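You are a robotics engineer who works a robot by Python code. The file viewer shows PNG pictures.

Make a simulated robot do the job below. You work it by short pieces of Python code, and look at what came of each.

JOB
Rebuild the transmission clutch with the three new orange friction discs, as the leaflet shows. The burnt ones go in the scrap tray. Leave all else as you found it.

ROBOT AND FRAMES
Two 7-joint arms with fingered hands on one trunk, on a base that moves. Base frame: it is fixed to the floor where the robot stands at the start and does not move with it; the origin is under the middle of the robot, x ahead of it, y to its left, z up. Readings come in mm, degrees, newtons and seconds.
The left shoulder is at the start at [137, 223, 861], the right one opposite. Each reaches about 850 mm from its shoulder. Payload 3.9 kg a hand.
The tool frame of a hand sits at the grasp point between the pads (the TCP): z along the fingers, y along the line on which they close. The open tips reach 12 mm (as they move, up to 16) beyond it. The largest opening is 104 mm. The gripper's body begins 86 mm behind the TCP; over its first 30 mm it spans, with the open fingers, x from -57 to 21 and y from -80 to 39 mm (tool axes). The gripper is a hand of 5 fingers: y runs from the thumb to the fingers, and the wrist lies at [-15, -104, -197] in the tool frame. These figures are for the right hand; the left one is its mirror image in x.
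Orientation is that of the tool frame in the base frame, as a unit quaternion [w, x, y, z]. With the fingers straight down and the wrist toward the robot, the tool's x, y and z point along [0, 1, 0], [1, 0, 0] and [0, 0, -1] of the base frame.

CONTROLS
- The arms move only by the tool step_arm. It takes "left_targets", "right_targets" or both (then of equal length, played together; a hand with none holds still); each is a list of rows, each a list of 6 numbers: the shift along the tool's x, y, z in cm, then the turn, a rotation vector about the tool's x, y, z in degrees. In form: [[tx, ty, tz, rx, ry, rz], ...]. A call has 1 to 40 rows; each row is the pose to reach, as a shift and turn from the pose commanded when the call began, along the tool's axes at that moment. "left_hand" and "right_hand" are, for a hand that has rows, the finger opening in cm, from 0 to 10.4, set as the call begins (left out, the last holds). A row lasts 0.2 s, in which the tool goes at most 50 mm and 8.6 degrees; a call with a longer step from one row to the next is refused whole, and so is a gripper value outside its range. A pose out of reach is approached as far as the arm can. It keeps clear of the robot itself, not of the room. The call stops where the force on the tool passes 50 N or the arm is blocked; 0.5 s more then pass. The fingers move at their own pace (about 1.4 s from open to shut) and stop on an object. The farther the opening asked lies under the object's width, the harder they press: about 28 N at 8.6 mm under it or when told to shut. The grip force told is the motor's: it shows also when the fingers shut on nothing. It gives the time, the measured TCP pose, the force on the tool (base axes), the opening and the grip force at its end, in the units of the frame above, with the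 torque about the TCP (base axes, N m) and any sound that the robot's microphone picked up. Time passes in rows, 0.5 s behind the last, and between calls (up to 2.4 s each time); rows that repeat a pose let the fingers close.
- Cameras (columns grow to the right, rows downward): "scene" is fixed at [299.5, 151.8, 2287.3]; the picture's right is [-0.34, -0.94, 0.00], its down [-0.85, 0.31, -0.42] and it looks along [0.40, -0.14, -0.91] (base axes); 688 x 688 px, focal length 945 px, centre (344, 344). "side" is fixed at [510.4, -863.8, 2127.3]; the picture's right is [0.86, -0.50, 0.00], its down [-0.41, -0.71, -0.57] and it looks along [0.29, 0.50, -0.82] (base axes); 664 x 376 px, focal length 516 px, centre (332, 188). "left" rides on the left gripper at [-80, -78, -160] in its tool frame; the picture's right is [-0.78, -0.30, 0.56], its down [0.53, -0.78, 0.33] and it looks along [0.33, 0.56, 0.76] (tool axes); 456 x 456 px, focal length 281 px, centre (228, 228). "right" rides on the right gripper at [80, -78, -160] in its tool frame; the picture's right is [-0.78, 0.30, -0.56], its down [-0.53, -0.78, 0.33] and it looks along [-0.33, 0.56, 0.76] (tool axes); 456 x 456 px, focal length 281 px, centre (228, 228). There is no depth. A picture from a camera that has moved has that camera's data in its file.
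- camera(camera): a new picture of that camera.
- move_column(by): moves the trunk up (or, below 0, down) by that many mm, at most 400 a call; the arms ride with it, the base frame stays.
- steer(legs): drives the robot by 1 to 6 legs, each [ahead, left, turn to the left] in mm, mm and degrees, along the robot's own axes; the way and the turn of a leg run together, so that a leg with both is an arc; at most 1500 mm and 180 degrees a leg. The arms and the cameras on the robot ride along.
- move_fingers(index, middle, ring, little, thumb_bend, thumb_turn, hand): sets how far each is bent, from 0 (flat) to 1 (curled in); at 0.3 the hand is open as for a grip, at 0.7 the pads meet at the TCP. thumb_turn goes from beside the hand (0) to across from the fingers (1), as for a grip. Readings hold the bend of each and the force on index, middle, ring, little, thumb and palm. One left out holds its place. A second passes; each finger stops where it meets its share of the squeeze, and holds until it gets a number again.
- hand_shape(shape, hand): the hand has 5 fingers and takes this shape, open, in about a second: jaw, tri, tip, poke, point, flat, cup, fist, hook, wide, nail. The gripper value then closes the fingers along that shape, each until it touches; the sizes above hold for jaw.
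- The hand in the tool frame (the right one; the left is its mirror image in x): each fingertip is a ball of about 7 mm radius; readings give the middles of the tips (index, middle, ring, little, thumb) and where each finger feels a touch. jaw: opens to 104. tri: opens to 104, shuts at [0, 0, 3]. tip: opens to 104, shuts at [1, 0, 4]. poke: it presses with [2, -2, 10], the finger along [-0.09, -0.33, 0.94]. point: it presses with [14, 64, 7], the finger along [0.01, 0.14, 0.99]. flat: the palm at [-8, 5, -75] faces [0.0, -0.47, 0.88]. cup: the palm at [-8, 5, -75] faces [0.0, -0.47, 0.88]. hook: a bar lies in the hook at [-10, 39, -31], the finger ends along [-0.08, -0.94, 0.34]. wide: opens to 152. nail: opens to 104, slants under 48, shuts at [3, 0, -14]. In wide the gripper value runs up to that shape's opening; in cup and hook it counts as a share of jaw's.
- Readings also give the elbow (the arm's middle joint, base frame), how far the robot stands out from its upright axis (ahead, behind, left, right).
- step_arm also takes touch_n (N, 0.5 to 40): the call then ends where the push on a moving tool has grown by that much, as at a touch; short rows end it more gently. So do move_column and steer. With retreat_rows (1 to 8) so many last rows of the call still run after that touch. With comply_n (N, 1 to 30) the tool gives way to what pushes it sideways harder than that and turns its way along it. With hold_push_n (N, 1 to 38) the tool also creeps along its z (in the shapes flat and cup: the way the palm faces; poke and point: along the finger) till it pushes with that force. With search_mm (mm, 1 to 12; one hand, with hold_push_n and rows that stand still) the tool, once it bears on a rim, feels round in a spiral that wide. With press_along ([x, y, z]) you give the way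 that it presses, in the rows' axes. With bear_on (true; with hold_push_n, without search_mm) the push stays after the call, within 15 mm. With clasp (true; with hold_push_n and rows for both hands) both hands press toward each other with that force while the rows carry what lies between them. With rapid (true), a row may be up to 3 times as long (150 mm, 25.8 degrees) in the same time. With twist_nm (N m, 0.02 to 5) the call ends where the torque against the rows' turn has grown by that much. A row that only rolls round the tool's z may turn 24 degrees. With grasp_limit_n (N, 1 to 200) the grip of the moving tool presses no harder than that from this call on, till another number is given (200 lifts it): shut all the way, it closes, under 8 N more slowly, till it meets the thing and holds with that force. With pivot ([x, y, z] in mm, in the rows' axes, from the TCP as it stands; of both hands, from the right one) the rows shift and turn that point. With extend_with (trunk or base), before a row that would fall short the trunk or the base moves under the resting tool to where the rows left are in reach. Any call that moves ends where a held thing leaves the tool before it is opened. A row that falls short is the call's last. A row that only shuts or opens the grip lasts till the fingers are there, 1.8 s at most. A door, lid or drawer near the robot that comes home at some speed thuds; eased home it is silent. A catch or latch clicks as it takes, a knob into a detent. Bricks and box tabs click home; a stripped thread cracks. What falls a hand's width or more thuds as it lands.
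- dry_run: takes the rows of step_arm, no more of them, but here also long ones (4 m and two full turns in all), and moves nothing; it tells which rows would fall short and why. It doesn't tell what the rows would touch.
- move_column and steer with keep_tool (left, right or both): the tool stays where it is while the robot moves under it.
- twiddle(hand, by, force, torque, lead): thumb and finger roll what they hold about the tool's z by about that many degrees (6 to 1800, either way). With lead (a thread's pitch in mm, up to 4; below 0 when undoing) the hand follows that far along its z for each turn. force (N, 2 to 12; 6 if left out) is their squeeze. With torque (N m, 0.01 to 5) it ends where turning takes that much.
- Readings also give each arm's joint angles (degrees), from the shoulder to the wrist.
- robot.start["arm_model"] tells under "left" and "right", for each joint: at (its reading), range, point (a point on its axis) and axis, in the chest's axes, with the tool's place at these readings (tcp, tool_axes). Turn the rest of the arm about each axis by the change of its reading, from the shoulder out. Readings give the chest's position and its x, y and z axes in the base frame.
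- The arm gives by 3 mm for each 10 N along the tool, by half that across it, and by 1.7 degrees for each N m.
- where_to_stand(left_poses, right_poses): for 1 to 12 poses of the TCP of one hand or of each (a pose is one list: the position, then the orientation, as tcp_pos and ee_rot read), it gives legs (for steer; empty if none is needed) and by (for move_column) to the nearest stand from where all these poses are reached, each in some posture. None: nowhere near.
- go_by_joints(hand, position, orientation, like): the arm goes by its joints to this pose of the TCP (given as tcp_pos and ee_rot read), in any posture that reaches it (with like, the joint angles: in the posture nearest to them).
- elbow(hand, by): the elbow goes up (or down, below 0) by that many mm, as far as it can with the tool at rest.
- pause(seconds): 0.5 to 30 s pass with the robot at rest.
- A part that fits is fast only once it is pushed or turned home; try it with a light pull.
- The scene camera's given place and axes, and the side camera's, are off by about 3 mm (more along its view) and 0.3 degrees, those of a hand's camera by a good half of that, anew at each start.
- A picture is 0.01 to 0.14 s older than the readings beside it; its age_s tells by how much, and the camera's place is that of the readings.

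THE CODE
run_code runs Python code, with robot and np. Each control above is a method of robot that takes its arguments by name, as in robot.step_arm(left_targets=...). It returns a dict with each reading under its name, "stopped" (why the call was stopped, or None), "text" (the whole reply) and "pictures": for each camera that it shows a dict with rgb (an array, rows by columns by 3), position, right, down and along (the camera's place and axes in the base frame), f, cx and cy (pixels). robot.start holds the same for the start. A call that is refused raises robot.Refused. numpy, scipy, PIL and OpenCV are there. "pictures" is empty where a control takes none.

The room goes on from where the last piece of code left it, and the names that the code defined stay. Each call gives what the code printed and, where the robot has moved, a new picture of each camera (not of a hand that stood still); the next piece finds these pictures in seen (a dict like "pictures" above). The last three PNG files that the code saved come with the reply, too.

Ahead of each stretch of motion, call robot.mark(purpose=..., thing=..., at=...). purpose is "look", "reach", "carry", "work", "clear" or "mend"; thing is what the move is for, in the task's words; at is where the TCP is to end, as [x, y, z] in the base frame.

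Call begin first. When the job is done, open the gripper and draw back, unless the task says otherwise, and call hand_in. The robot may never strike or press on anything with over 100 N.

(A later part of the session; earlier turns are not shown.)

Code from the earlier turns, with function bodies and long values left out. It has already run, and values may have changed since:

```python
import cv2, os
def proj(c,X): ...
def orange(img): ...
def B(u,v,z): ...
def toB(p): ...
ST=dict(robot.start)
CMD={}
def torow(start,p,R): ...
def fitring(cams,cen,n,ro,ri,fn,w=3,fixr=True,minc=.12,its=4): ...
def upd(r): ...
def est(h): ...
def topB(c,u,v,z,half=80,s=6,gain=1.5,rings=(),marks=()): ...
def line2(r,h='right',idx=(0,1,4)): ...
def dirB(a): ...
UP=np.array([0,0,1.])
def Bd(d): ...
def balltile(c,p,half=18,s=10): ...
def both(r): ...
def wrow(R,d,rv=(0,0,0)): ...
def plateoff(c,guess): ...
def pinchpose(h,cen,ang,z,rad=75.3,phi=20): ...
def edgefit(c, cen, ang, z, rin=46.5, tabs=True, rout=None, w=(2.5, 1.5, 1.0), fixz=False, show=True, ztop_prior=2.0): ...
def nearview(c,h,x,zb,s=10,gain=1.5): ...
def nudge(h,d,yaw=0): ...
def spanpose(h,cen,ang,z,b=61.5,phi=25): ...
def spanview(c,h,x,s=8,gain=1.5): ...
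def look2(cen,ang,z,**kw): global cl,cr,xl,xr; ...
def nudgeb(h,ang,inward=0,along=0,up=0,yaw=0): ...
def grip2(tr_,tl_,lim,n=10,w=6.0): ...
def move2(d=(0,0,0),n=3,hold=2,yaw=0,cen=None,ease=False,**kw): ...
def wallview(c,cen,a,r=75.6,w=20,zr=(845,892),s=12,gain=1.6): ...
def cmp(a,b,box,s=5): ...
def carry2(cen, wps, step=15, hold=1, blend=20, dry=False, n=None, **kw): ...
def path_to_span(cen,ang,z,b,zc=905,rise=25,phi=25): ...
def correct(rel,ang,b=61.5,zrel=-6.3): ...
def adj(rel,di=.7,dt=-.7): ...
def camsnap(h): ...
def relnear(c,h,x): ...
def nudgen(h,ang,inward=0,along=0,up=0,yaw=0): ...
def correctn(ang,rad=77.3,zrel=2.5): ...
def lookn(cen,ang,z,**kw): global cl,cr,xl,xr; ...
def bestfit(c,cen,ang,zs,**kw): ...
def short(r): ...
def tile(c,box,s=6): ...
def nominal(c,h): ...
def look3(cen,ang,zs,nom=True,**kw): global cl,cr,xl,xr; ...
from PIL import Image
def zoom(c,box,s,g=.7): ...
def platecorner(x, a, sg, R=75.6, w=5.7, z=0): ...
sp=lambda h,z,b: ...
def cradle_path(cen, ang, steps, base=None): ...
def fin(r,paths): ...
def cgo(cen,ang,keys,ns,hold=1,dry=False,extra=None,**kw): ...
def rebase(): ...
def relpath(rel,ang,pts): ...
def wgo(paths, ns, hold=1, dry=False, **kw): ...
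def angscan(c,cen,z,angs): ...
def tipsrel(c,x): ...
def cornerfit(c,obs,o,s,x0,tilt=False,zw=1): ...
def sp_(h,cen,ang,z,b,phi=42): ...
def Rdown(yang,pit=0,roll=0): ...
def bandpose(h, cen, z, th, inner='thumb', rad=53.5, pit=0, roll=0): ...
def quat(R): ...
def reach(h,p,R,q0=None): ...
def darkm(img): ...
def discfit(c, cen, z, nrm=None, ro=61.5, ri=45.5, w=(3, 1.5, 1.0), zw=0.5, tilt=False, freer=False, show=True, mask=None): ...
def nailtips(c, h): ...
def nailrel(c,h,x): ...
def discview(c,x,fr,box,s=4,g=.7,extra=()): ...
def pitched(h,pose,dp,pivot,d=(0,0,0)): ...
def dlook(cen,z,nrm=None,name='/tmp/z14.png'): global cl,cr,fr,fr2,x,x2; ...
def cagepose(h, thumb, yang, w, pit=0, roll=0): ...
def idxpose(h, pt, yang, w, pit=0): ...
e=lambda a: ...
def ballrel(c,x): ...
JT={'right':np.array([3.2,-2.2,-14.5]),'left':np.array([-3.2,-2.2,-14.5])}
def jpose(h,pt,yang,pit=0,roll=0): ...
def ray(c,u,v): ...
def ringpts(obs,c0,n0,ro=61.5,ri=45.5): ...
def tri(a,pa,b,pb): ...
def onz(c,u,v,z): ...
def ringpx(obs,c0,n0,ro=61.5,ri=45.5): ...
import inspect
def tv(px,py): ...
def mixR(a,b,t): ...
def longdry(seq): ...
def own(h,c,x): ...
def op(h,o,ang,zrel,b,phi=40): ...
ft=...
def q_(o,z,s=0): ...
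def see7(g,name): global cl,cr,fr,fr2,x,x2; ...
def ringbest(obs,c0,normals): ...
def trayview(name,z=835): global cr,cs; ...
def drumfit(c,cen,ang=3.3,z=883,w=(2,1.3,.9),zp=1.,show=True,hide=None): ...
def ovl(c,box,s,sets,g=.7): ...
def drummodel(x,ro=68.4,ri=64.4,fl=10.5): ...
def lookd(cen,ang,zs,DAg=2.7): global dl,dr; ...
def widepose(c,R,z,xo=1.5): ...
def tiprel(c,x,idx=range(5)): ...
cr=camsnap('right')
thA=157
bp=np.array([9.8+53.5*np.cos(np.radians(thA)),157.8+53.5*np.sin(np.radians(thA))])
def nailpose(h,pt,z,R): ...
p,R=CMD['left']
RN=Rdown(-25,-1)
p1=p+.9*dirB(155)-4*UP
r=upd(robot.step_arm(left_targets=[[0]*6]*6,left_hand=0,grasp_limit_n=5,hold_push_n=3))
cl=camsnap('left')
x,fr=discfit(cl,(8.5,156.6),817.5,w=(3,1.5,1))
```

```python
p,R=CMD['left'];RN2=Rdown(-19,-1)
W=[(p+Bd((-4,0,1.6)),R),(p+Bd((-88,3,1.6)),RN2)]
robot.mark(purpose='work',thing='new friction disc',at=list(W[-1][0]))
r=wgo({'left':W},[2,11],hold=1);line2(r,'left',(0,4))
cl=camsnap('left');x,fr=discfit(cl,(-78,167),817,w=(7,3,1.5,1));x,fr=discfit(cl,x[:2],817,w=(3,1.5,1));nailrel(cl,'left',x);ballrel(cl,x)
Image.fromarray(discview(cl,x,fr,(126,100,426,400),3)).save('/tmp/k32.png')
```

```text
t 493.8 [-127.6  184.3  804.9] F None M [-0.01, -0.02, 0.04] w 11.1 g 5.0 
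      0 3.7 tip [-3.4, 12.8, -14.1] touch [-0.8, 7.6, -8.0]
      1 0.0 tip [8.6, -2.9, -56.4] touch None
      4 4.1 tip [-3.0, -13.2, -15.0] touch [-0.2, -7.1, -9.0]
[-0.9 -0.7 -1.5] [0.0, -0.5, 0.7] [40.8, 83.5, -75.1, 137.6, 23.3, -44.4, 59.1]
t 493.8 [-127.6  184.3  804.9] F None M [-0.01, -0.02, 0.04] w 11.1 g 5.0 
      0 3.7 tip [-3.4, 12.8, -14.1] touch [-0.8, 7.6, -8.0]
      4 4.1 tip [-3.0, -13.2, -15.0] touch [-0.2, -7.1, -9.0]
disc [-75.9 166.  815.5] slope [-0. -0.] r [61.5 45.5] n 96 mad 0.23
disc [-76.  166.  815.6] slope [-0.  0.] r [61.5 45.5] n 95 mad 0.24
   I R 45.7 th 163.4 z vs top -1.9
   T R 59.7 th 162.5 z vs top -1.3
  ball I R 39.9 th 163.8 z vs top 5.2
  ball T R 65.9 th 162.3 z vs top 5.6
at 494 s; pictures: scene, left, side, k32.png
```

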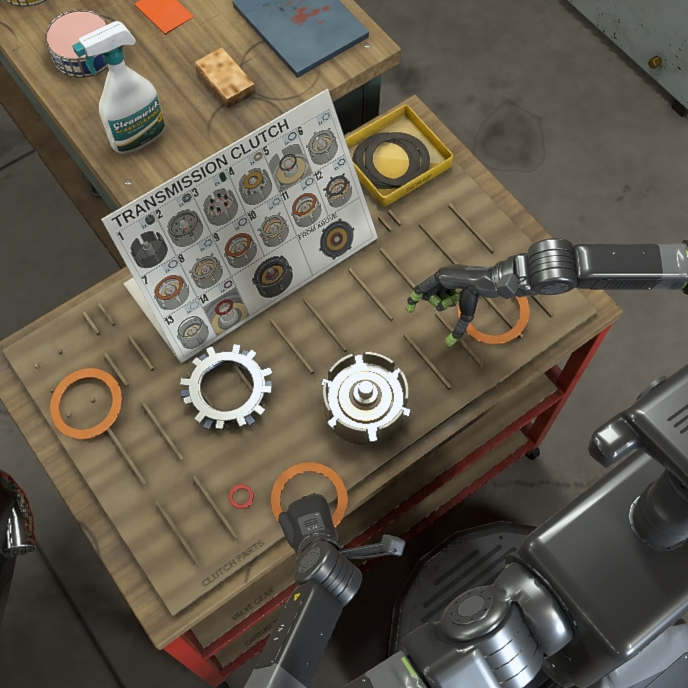

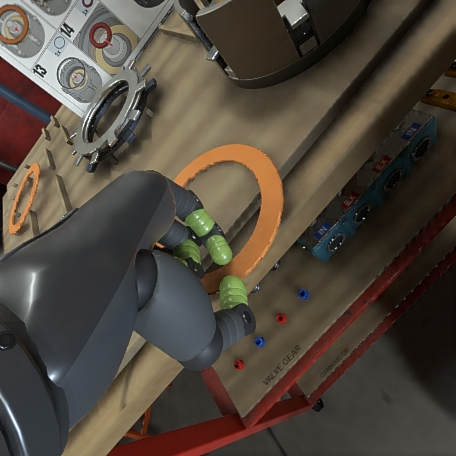

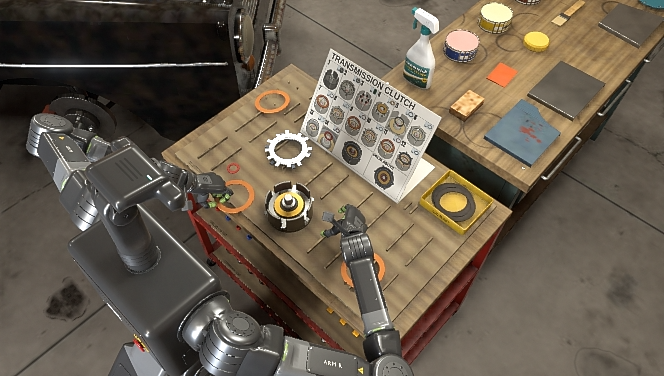

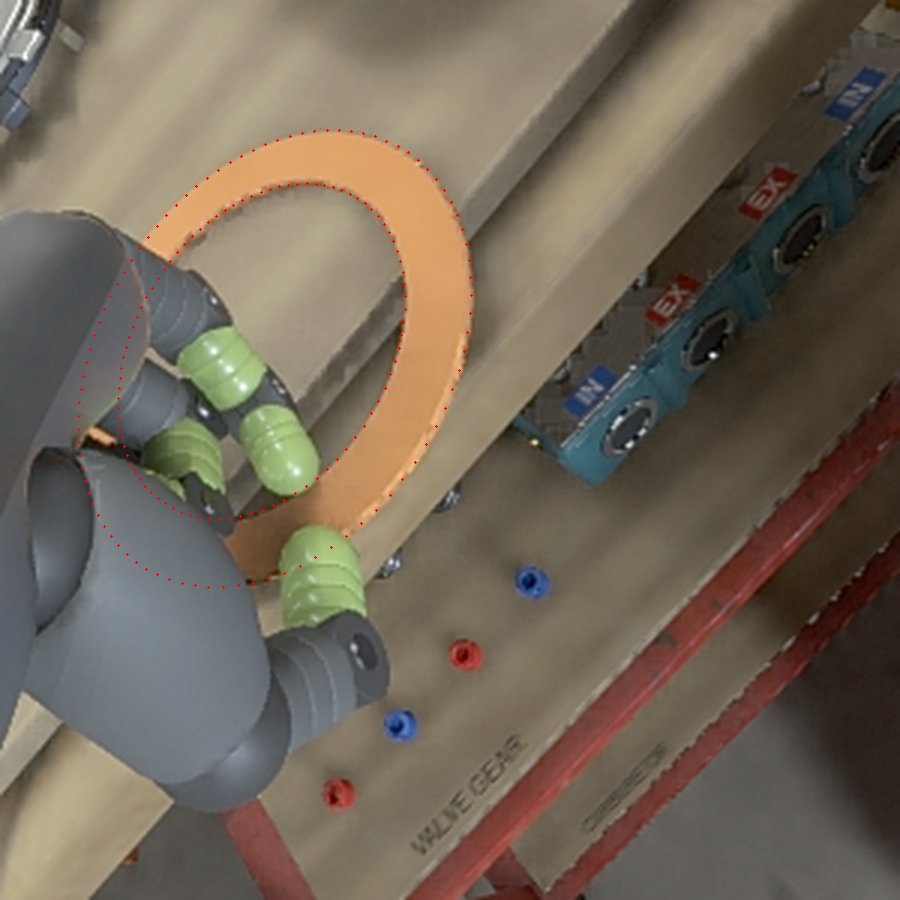

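```python
Image.fromarray(np.hstack([topB(cl,-120,150,802.5,half=60,s=7,gain=1.3),topB(cl,-120,150,812.5,half=60,s=7,gain=1.3)])).save('/tmp/k33.png')
p,R=CMD['left'];inw=dirB(-18);IB=np.array([-2.4,23,-14.2]);TBl=np.array([-2,-24,-15.])
s0=(p-5*dirB(0),R)
s1=pitched('left',s0,-26,IB,-3.5*inw+2.2*UP)
s2=(s1[0]+13*inw,s1[1])
s3=pitched('left',s2,6,TBl,9*UP+3*inw);s4=pitched('left',s2,26,TBl,29*UP+7*inw)
for s in(s0,s1,s2,s3,s4): print(toB(s[0]+s[1].apply(IB)).round(1),toB(s[0]+s[1].apply(TBl)).round(1))
seq={'left':[s0,s1,s2,s3,s4,jpose('left',(-112,177,868),-20,0),jpose('left',(-75,165,905),-24,-3),jpose('left',(-40,140,1000),-30,-6),jpose('left',(36,-18,1015),-36,-8),jpose('left',(36,-18,966),-36,-8),jpose('left',(-32,16,900),-30,0)]}
t=longdry(seq)
q=np.array(ST['left_joint angles'])
for s in seq['left']: q,e_=reach('left',*s,q0=q);print(q,e_)
```

```text
[-111.   175.3  821. ] [-155.3  191.   821. ]
[-114.3  176.4  823.2] [-154.1  190.5  802.6]
[-102.   172.4  823.2] [-141.8  186.5  802.6]
[-97.3 170.8 827.7] [-138.9  185.6  811.6]
[-90.8 168.7 831.6] [-135.1  184.3  831.6]
every row is in reach
left fingertips at the last pose, as now bent (base frame): [[802.0, -76.0, 898.0], [790.0, -61.0, 941.0], [792.0, -45.0, 948.0], [793.0, -33.0, 953.0], [778.0, -70.0, 899.0]]
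[ 41.  84. -75. 138.  23. -45.  59.] 0.0
[ 26.  86. -83. 134. -52. -40. 114.] 0.1
[ 28.  84. -82. 133. -48. -39. 112.] 0.0
[ 33.  85. -81. 136. -29. -37.  98.] 0.0
[ 49.  81. -79. 137.  29. -47.  57.] 0.0
[ 54.  83. -76. 139.  41. -50.  50.] 0.0
[ 60.  80. -72. 135.  51. -51.  41.] 0.0
[ 73.  74. -64. 131.  70. -60.  30.] 0.0
[ 81.  41. -70. 114.  60. -68.  37.] 0.0
[ 75.  41. -73. 114.  54. -63.  38.] 0.0
[ 68.  47. -77. 125.  47. -70.  49.] 0.0
at 494 s; pictures: scene, side, k33.png
```

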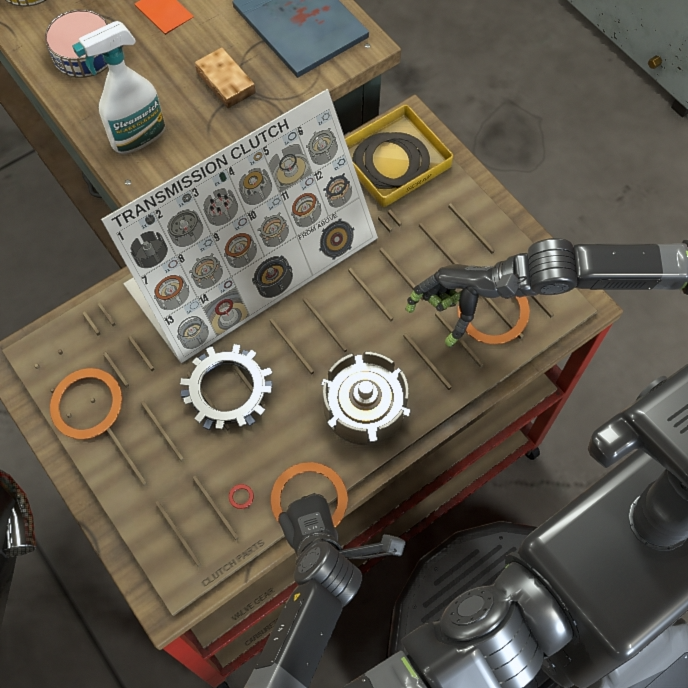

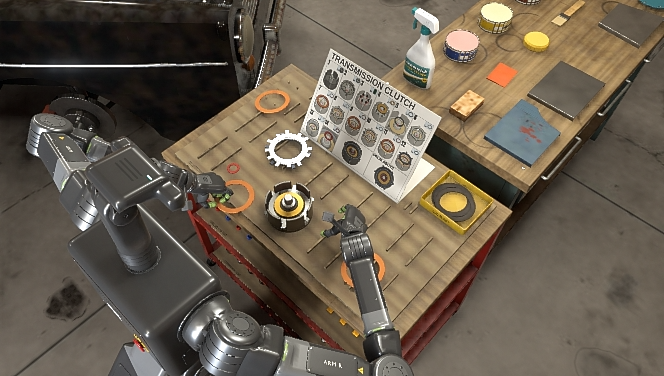

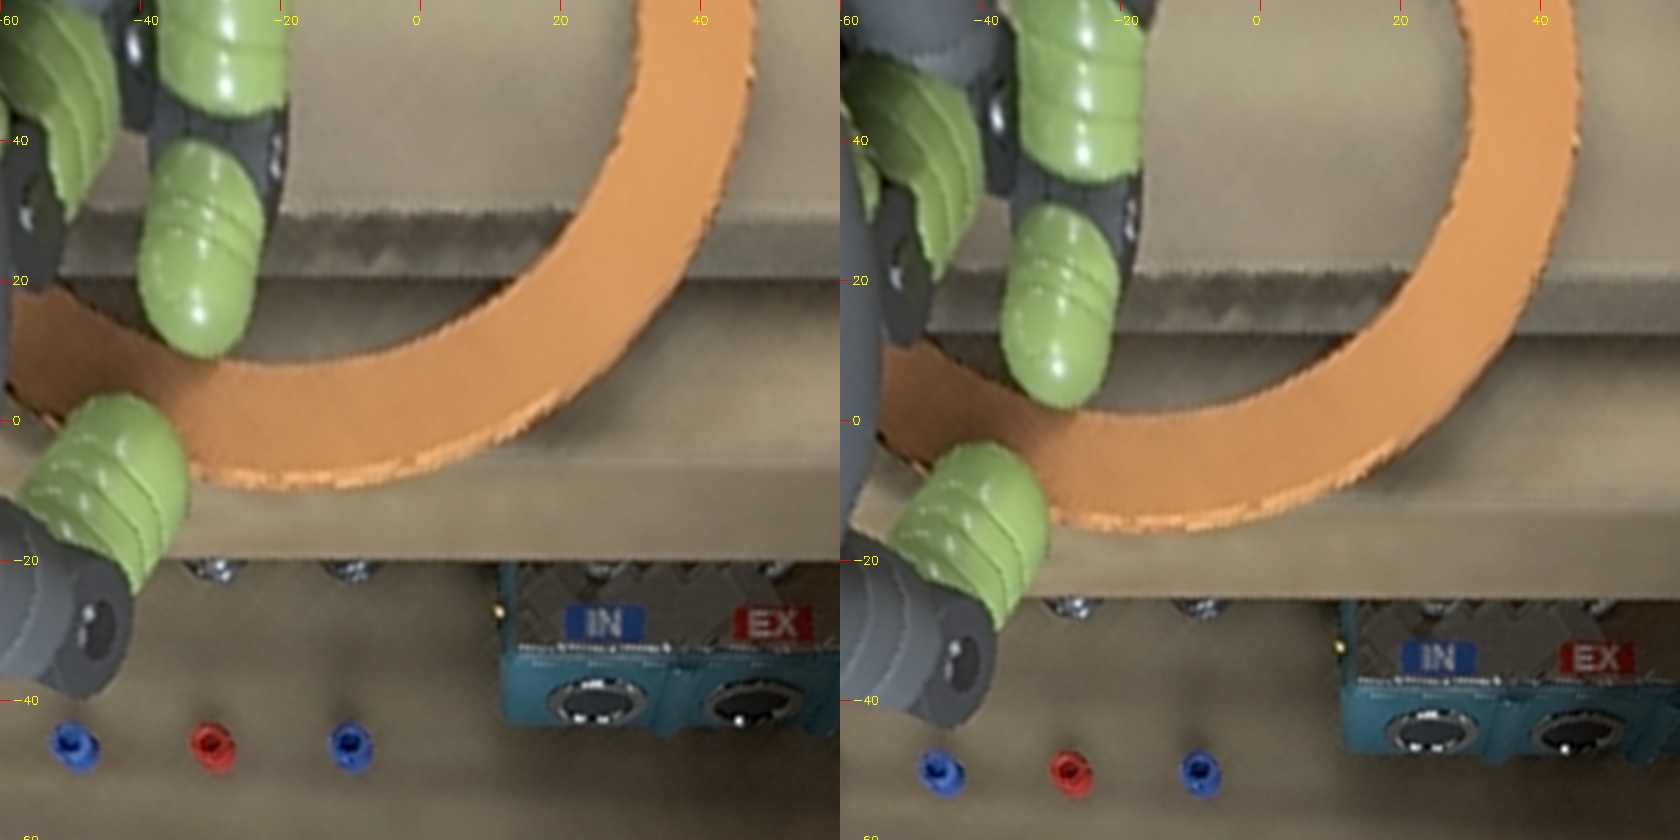

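```python
s1=pitched('left',s0,-26,IB,-3*inw+4*UP)
robot.mark(purpose='work',thing='new friction disc',at=list(s0[0]))
r=wgo({'left':[s0]},[2],hold=0)
robot.mark(purpose='reach',thing='new friction disc',at=list(s1[0]))
sa=pitched('left',s0,-3,IB,1.5*UP)
r=wgo({'left':[sa,s1]},[2,6],hold=1,left_hand=3.1)
cl=camsnap('left');x,fr=discfit(cl,(-81,166),816,w=(4,2,1));nailrel(cl,'left',x);ballrel(cl,x)
Image.fromarray(discview(cl,x,fr,(126,100,426,400),3)).save('/tmp/k34.png')
```

```text
t 494.4 [-132.3  185.1  804.7] F None M [-0.01, 0.01, 0.02] w 10.9 g 4.3 
      0 3.5 tip [-3.4, 12.8, -14.1] touch [-1.3, 6.7, -9.0]
      1 0.0 tip [8.6, -2.9, -56.4] touch None
      4 4.2 tip [-3.0, -13.2, -15.0] touch [-0.2, -6.8, -8.4]
[-0.6  0.1 -1.8] [0.3, 0.5, -0.4] [40.1, 84.1, -75.4, 138.2, 22.0, -44.1, 60.0]
t 496.9 [-125.6  183.9  799.9] F None M [0.02, 0.0, -0.01] w 31.0 g 0.0 
      0 0.0 tip [-2.0, 22.8, -13.9] touch None
      1 0.1 tip [9.3, -4.5, -49.0] touch None
      4 0.0 tip [-1.7, -22.7, -15.3] touch None
[ 0.8  0.9 -2. ] [-0.1, -0.3, 0.3] [23.1, 85.9, -80.2, 133.9, -52.7, -40.3, 114.6]
disc [-80.3 166.  815. ] slope [-0.  0.] r [61.5 45.5] n 77 mad 0.2
   I R 35.1 th 161.9 z vs top -0.1
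   T R 65.6 th 161.2 z vs top -14.1
  ball I R 32.9 th 161.9 z vs top 8.9
  ball T R 74.1 th 161.1 z vs top -10.6
at 497 s; pictures: scene, left, side, k34.png
```

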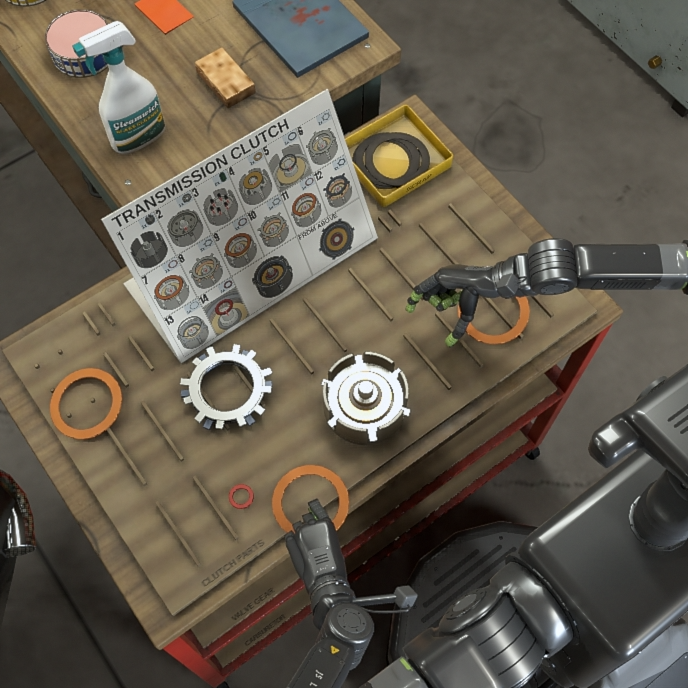

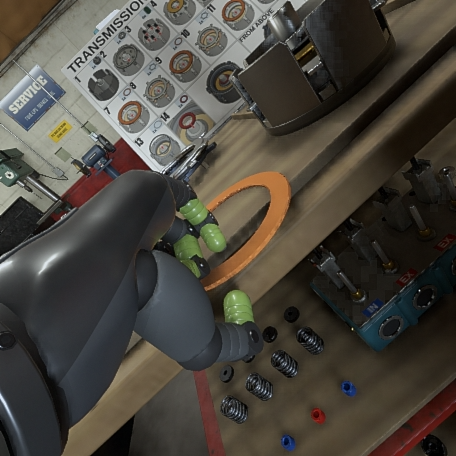

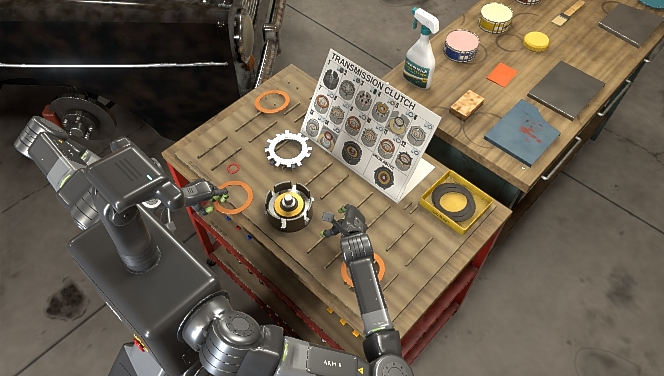

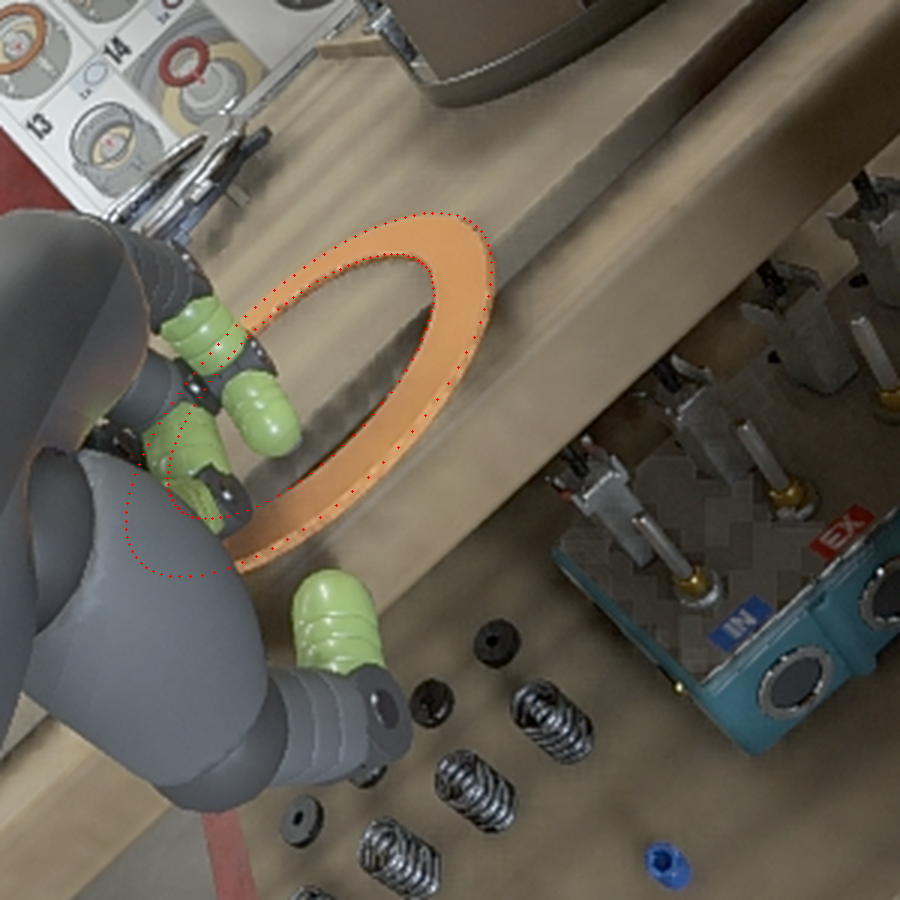

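```python
TBl=np.array([-1.7,-22.7,-15.3]);p,R=CMD['left']
s2a=(p+4*inw-1.5*UP,R);s2=(p+15*inw-1.5*UP,R)
s3=pitched('left',s2,6,TBl,9*UP+2*inw);s4=pitched('left',s2,26,TBl,31*UP+6.5*inw)
robot.mark(purpose='work',thing='new friction disc',at=list(s4[0]))
r=wgo({'left':[s2a,s2,s3,s4]},[1,3,3,5],hold=1)
cl=camsnap('left')
Image.fromarray(zoom(cl,(126,100,426,400),3)).save('/tmp/k35.png')
```

```text
t 499.9 [-109.3  178.8  818.3] F None M [0.01, -0.03, 0.0] w 31.7 g 0.0 
      0 0.0 tip [-2.0, 22.8, -13.9] touch None
      1 0.1 tip [9.3, -4.5, -49.0] touch None
      4 0.4 tip [-1.7, -22.7, -15.3] touch [-1.0, -23.0, -21.6]
[ 0.6  1.  -1.5] [-0.1, 0.3, 0.0] [44.7, 81.1, -73.9, 136.8, 29.4, -47.7, 55.4]
at 500 s; pictures: scene, left, side, k35.png
```

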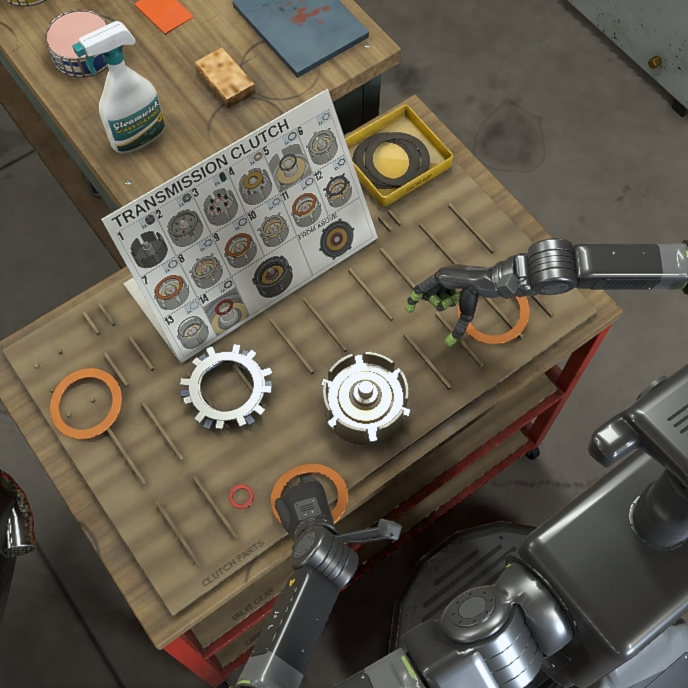

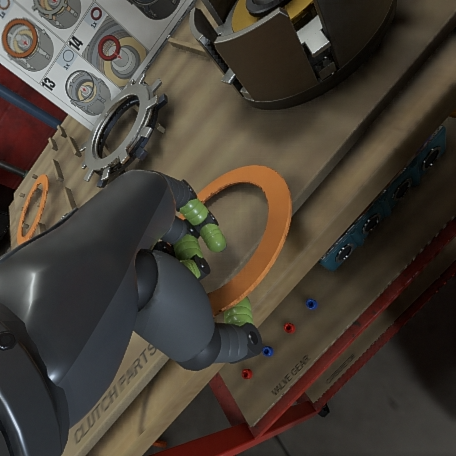

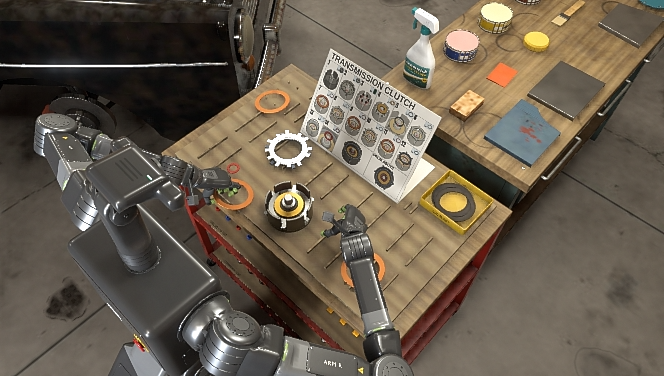

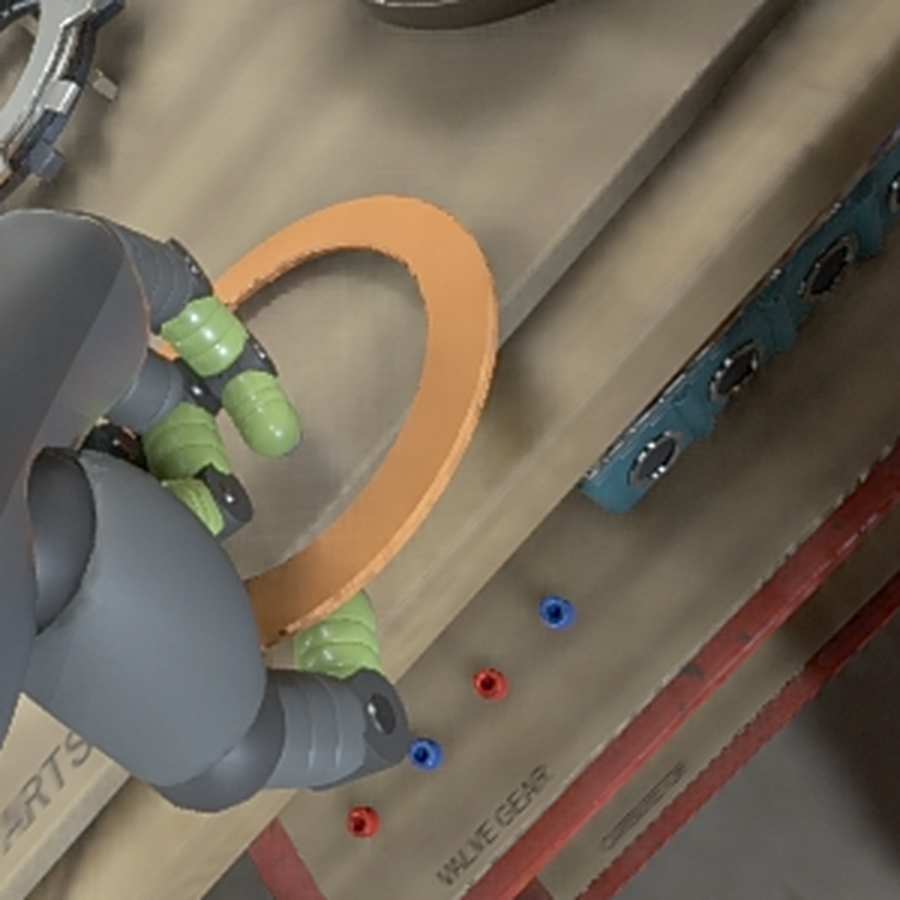

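```python
p,R=CMD['left'];a4=pitched('left',(p,R),5,np.array([0,0,-14.]),-3*inw)
r=wgo({'left':[a4]},[3],hold=1,left_hand=0,grasp_limit_n=8)
ft=np.array(r['left_fingertips']);assert np.linalg.norm(ft[0]-ft[4])<17,ft
W=[jpose('left',(-103,175,866),-20,1),jpose('left',(-72,165,903),-23,-2),jpose('left',(-42,150,950),-27,-5),jpose('left',(-20,110,1012),-32,-7),jpose('left',(28,-16,1016),-39,-8)]
robot.mark(purpose='carry',thing='new friction disc',at=list(W[-1][0]))
r=wgo({'left':W},[4,3,3,5,8],hold=3)
cl=camsnap('left');cr=camsnap('right')
Image.fromarray(np.hstack([zoom(cl,(0,0,456,456),2),zoom(cr,(0,0,456,456),2)])).save('/tmp/k36.png')
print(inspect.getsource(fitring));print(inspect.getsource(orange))
```

```text
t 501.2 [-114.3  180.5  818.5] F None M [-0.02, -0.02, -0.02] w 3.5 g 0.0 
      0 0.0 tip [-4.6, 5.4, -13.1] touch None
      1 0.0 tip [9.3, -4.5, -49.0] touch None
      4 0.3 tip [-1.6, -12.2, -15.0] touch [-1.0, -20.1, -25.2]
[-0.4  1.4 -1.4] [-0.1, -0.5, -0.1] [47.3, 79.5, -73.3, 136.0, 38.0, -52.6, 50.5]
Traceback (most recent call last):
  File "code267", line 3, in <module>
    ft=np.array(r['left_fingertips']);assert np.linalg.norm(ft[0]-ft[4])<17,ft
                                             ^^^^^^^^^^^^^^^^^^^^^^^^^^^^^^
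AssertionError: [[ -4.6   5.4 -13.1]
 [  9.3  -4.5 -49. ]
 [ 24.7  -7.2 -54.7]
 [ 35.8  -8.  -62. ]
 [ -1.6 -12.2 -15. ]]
at 501 s; pictures: scene, left, side
```

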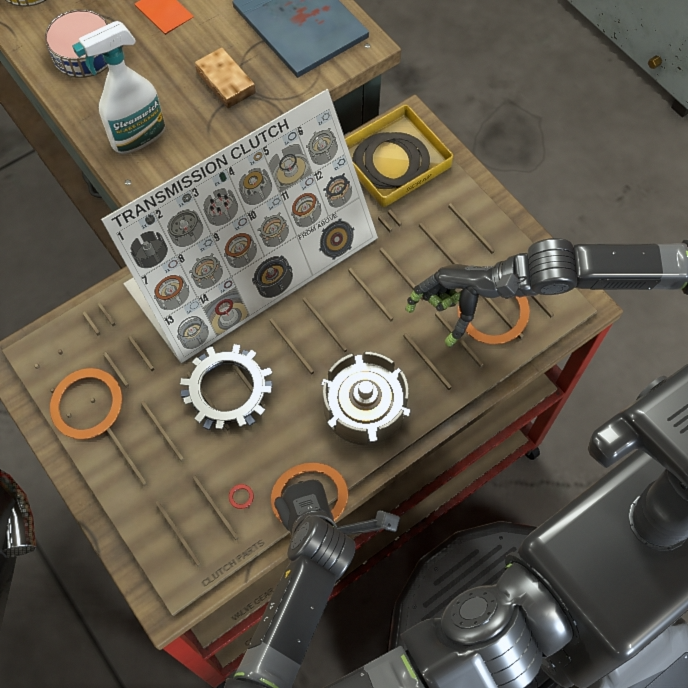

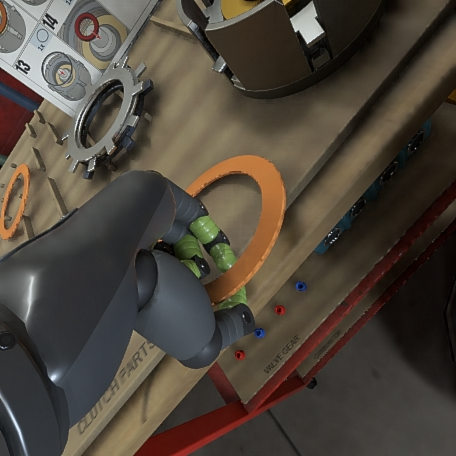

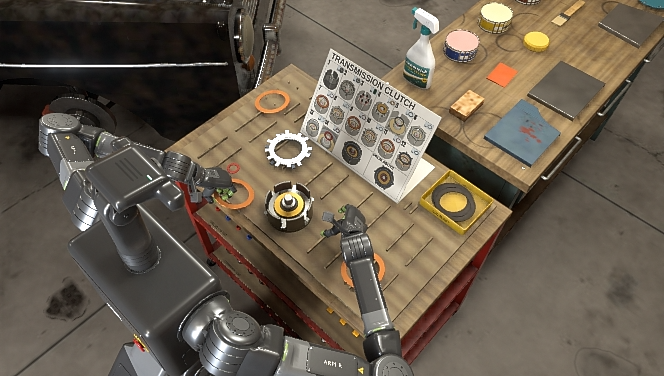

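```python
p,R=CMD['left']
W=[(p+2*UP,R),jpose('left',(-103,175,866),-20,1),jpose('left',(-72,165,903),-23,-2),jpose('left',(-42,150,950),-27,-5),jpose('left',(-20,110,1012),-32,-7),jpose('left',(28,-16,1016),-39,-8)]
robot.mark(purpose='carry',thing='new friction disc',at=list(W[-1][0]))
r=wgo({'left':W},[2,4,3,3,5,9],hold=1)
cl=camsnap('left');cr=camsnap('right')
Image.fromarray(np.hstack([zoom(cl,(0,0,456,456),2),zoom(cr,(0,0,456,456),2)])).save('/tmp/k36.png')
```

```text
t 507.8 [ 32.8 -14.3 999.5] F None M [-0.01, 0.02, 0.02] w 0.0 g 8.3 
      0 0.0 tip [-4.3, 2.9, -13.6] touch None
      1 0.6 tip [7.9, -1.6, -58.9] touch [6.9, -2.9, -32.3]
      4 0.1 tip [-2.1, -6.7, -15.0] touch None
[-0.5  0.9 -2.5] [-0.1, 1.1, -1.3] [77.8, 41.9, -66.4, 116.5, 61.7, -68.3, 33.1]
at 508 s; pictures: scene, left, side, k36.png
```

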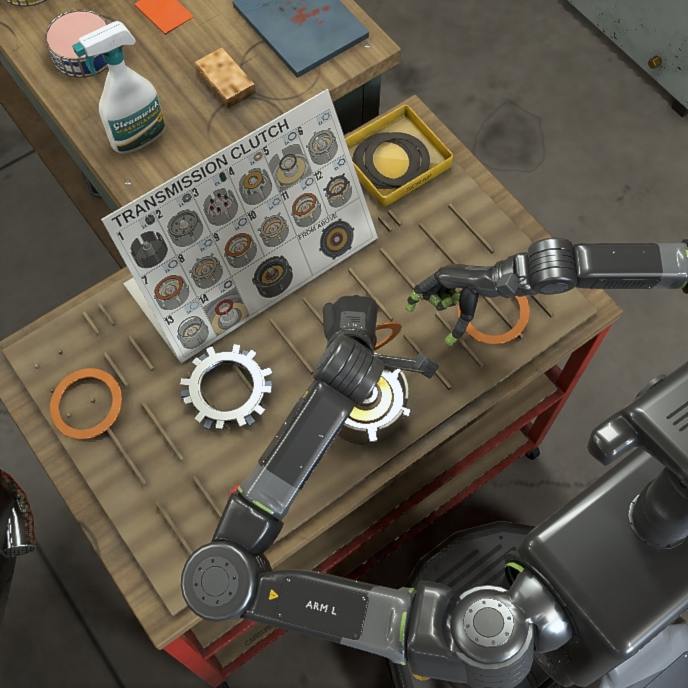

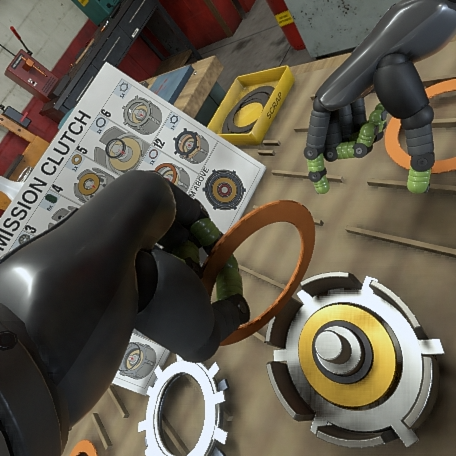

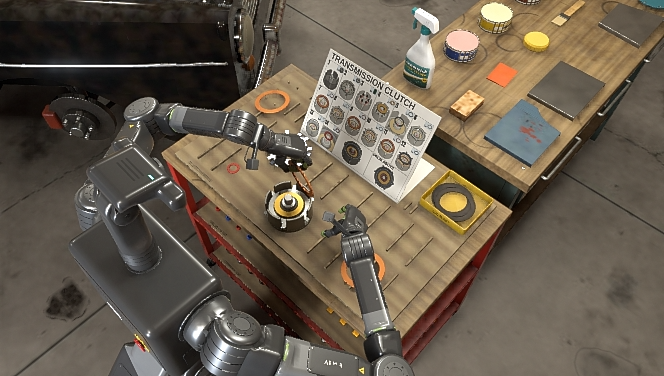

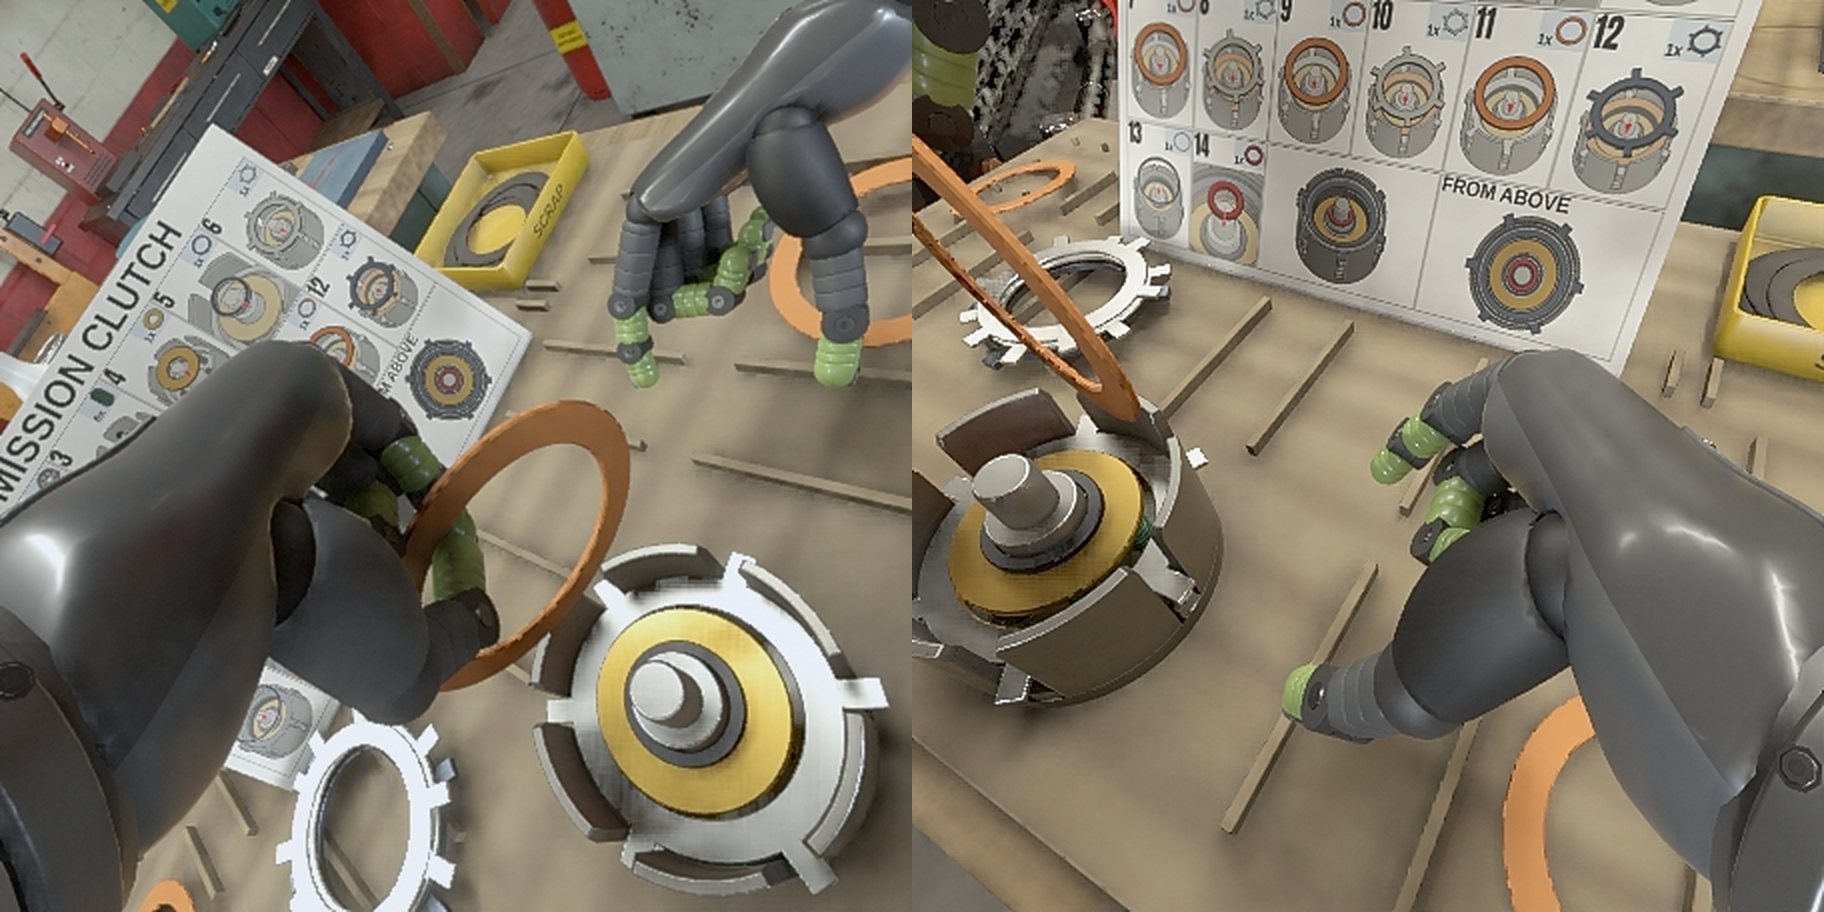

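```python
from scipy.optimize import minimize
from scipy import ndimage as ndi
def omask(c):
    f=cv2.GaussianBlur(c['rgb'].astype(np.float32),(0,0),.6);r_,g_,b_=f[...,0],f[...,1],f[...,2]
    return ((r_-g_)/(r_+8)>.27)&((g_-b_)/(r_+8)>.08)&((r_-g_)>.75*(g_-b_))&((r_-g_)/(r_+8)<.62)&(r_>28)
def ringpts(cen,n,rad,dz,A):
    a1=np.cross(n,[.3,.1,1.] if abs(n[2])<.9 else [1,0,0.]);a1/=np.linalg.norm(a1);a2=np.cross(n,a1)
    return cen+dz*n+rad*(np.cos(A)[:,None]*a1+np.sin(A)[:,None]*a2)
def render(c,cen,n,S=3,ro=61.3,ri=45.5,t=3.5):
    A=np.radians(np.arange(0,361,6.));H,W=c['rgb'].shape[:2];im=np.zeros((H*S,W*S),np.uint8)
    Q=[np.round((proj(c,ringpts(cen,n,r_,d,A))+.5)*S*16-8).astype(np.int32) for r_ in(ro,ri) for d in(t/2,-t/2)]
    for i in range(len(A)-1):
        cv2.fillConvexPoly(im,cv2.convexHull(np.array([q[j] for q in Q for j in(i,i+1)])),255,cv2.LINE_8,4)
    return cv2.resize(im,(W,H),interpolation=cv2.INTER_AREA).astype(np.float32)/255
def maskfit(cams,c0,n0,name=None,grow=14):
    n0=np.array(n0,float)/np.linalg.norm(n0);a1=np.cross(n0,[.3,.1,1.] if abs(n0[2])<.9 else [1,0,0.]);a1/=np.linalg.norm(a1);a2=np.cross(n0,a1)
    Wt=[]
    for c in cams:
        m=omask(c);f=c['rgb'].astype(float);occ=((f.max(2)-f.min(2)<22)&(f.max(2)<125))|((f[...,1]>f[...,0]+4)&(f[...,1]>f[...,2]+10))|(f.max(2)<45)
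        Wt.append(np.where(m,1.,np.where(occ,-.12,-1.)).astype(np.float32))
    def un(x): n=n0+x[3]/60*a1+x[4]/60*a2;return c0+x[:3],n/np.linalg.norm(n)
    x=np.zeros(5)
    for sg,st in((4,7.),(1.5,3.),(0,1.)):
        Ws=[cv2.GaussianBlur(w,(0,0),sg) if sg else w for w in Wt]
        if sg: Ws=[np.maximum(w,-1)+.55*(sg>2) for w in Ws]
        f=lambda x:-sum(float((render(c,*un(x),S=2)*w).sum()) for c,w in zip(cams,Ws))
        x=minimize(f,x,method='Nelder-Mead',options=dict(initial_simplex=np.vstack([x,x+st*np.eye(5)]),xatol=.1,fatol=1,maxfev=260)).x
    cen,n=un(x);rb=np.array([toB(p) for p in ringpts(cen,n,61.3,0,np.radians(np.arange(0,360,1.)))])
    nb=np.array([n@dirB(0),n@dirB(90),n[2]])
    print('centre',toB(cen).round(1),'tilt %.1f dir %.1f'%(np.degrees(np.arccos(nb[2])),np.degrees(np.arctan2(nb[1],nb[0]))),'low',rb[rb[:,2].argmin()].round(1),'high',rb[rb[:,2].argmax()].round(1),'score',round(-f(x)))
    if name:
        A=np.radians(np.arange(0,360,4.))
        Image.fromarray(np.hstack([ovl(c,(0,0,456,456),2,[(np.vstack([ringpts(cen,n,r_,d,A) for r_ in(61.3,45.5) for d in(1.75,)]),(0,255,255))]) for c in cams])).save(name)
    return cen,n
import time;t0=time.time()
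cA_,nA_=maskfit([cl,cr],B(35,-22,972),Bd((.87,-.45,.1)),'/tmp/k37.png');print(time.time()-t0)
dl=drumfit(cl,(-.5,-1),2.7,883);dr=drumfit(cr,(-.5,-2),2.7,883)
p,R=est('left');print('J',toB(p+R.apply(JT['left'])).round(1))
```

```text
centre [ 35.  -22.5 975.7] tilt 84.4 dir -11.4 low [ 40.8 -24.1 914.7] high [  29.2  -21.  1036.7] score 5900
3.756240129470825
drum [-5.000e-01 -7.000e-01  8.829e+02  2.800e+00] n 104 mad 0.16
drum [ 4.000e-01 -7.000e-01  8.836e+02  2.600e+00] n 59 mad 0.18
J [  27.5  -14.2 1013.5]
at 508 s; pictures: k37.png
```

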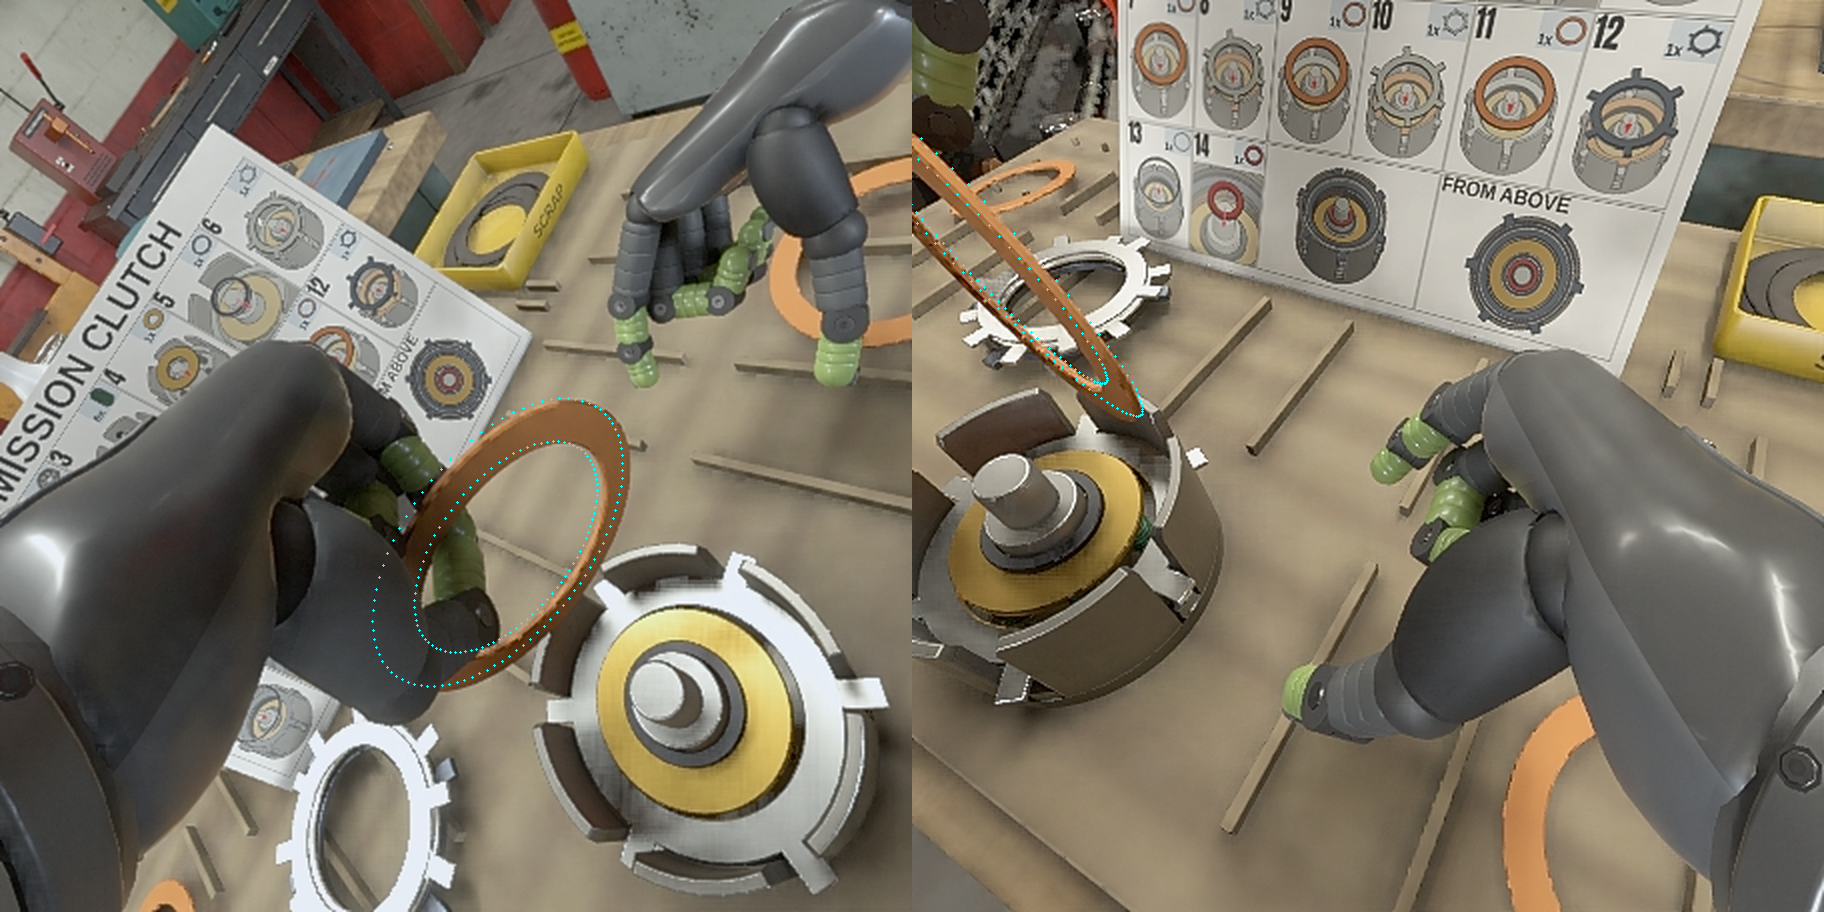

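```python
OJ=np.array([.5,-1.8,2.5])
def jl(J,yaw,pit): return jpose('left',np.array(J)+OJ,yaw,pit)
W=[jl((30,0,985),-39,-8),jl((29,0,962),-39,-8),jl((9,4,941),-37,-9)]
robot.mark(purpose='carry',thing='new friction disc',at=list(jl((-32.5,15.8,895),-27,-12)[0]))
r=wgo({'left':W},[4,4,5],hold=0)
cl=camsnap('left');cr=camsnap('right')
cA_,nA_=maskfit([cl,cr],B(24,-3,910),Bd((.88,-.2,.42)),'/tmp/k38.png')
p,R=est('left');print('J',toB(p+R.apply(JT['left'])).round(1))
```

```text
t 510.6 [ 14.7   3.9 927.5] F None M [0.02, -0.02, -0.01] w 0.0 g 8.1 
      0 0.0 tip [-4.3, 2.9, -13.6] touch None
      1 0.0 tip [7.9, -1.6, -58.9] touch None
      4 0.0 tip [-2.1, -6.7, -15.0] touch None
[-0.2  0.9 -2. ] [-0.4, 0.5, 0.1] [67.8, 46.8, -69.8, 121.4, 49.6, -61.8, 37.6]
centre [ 22.9  -5.  908.2] tilt 66.5 dir -11.9 low [ 46.7 -10.5 852. ] high [-9.000e-01  6.000e-01  9.644e+02] score 3353
J [  9.3   4.  941.5]
at 511 s; pictures: scene, left, side, k38.png
```

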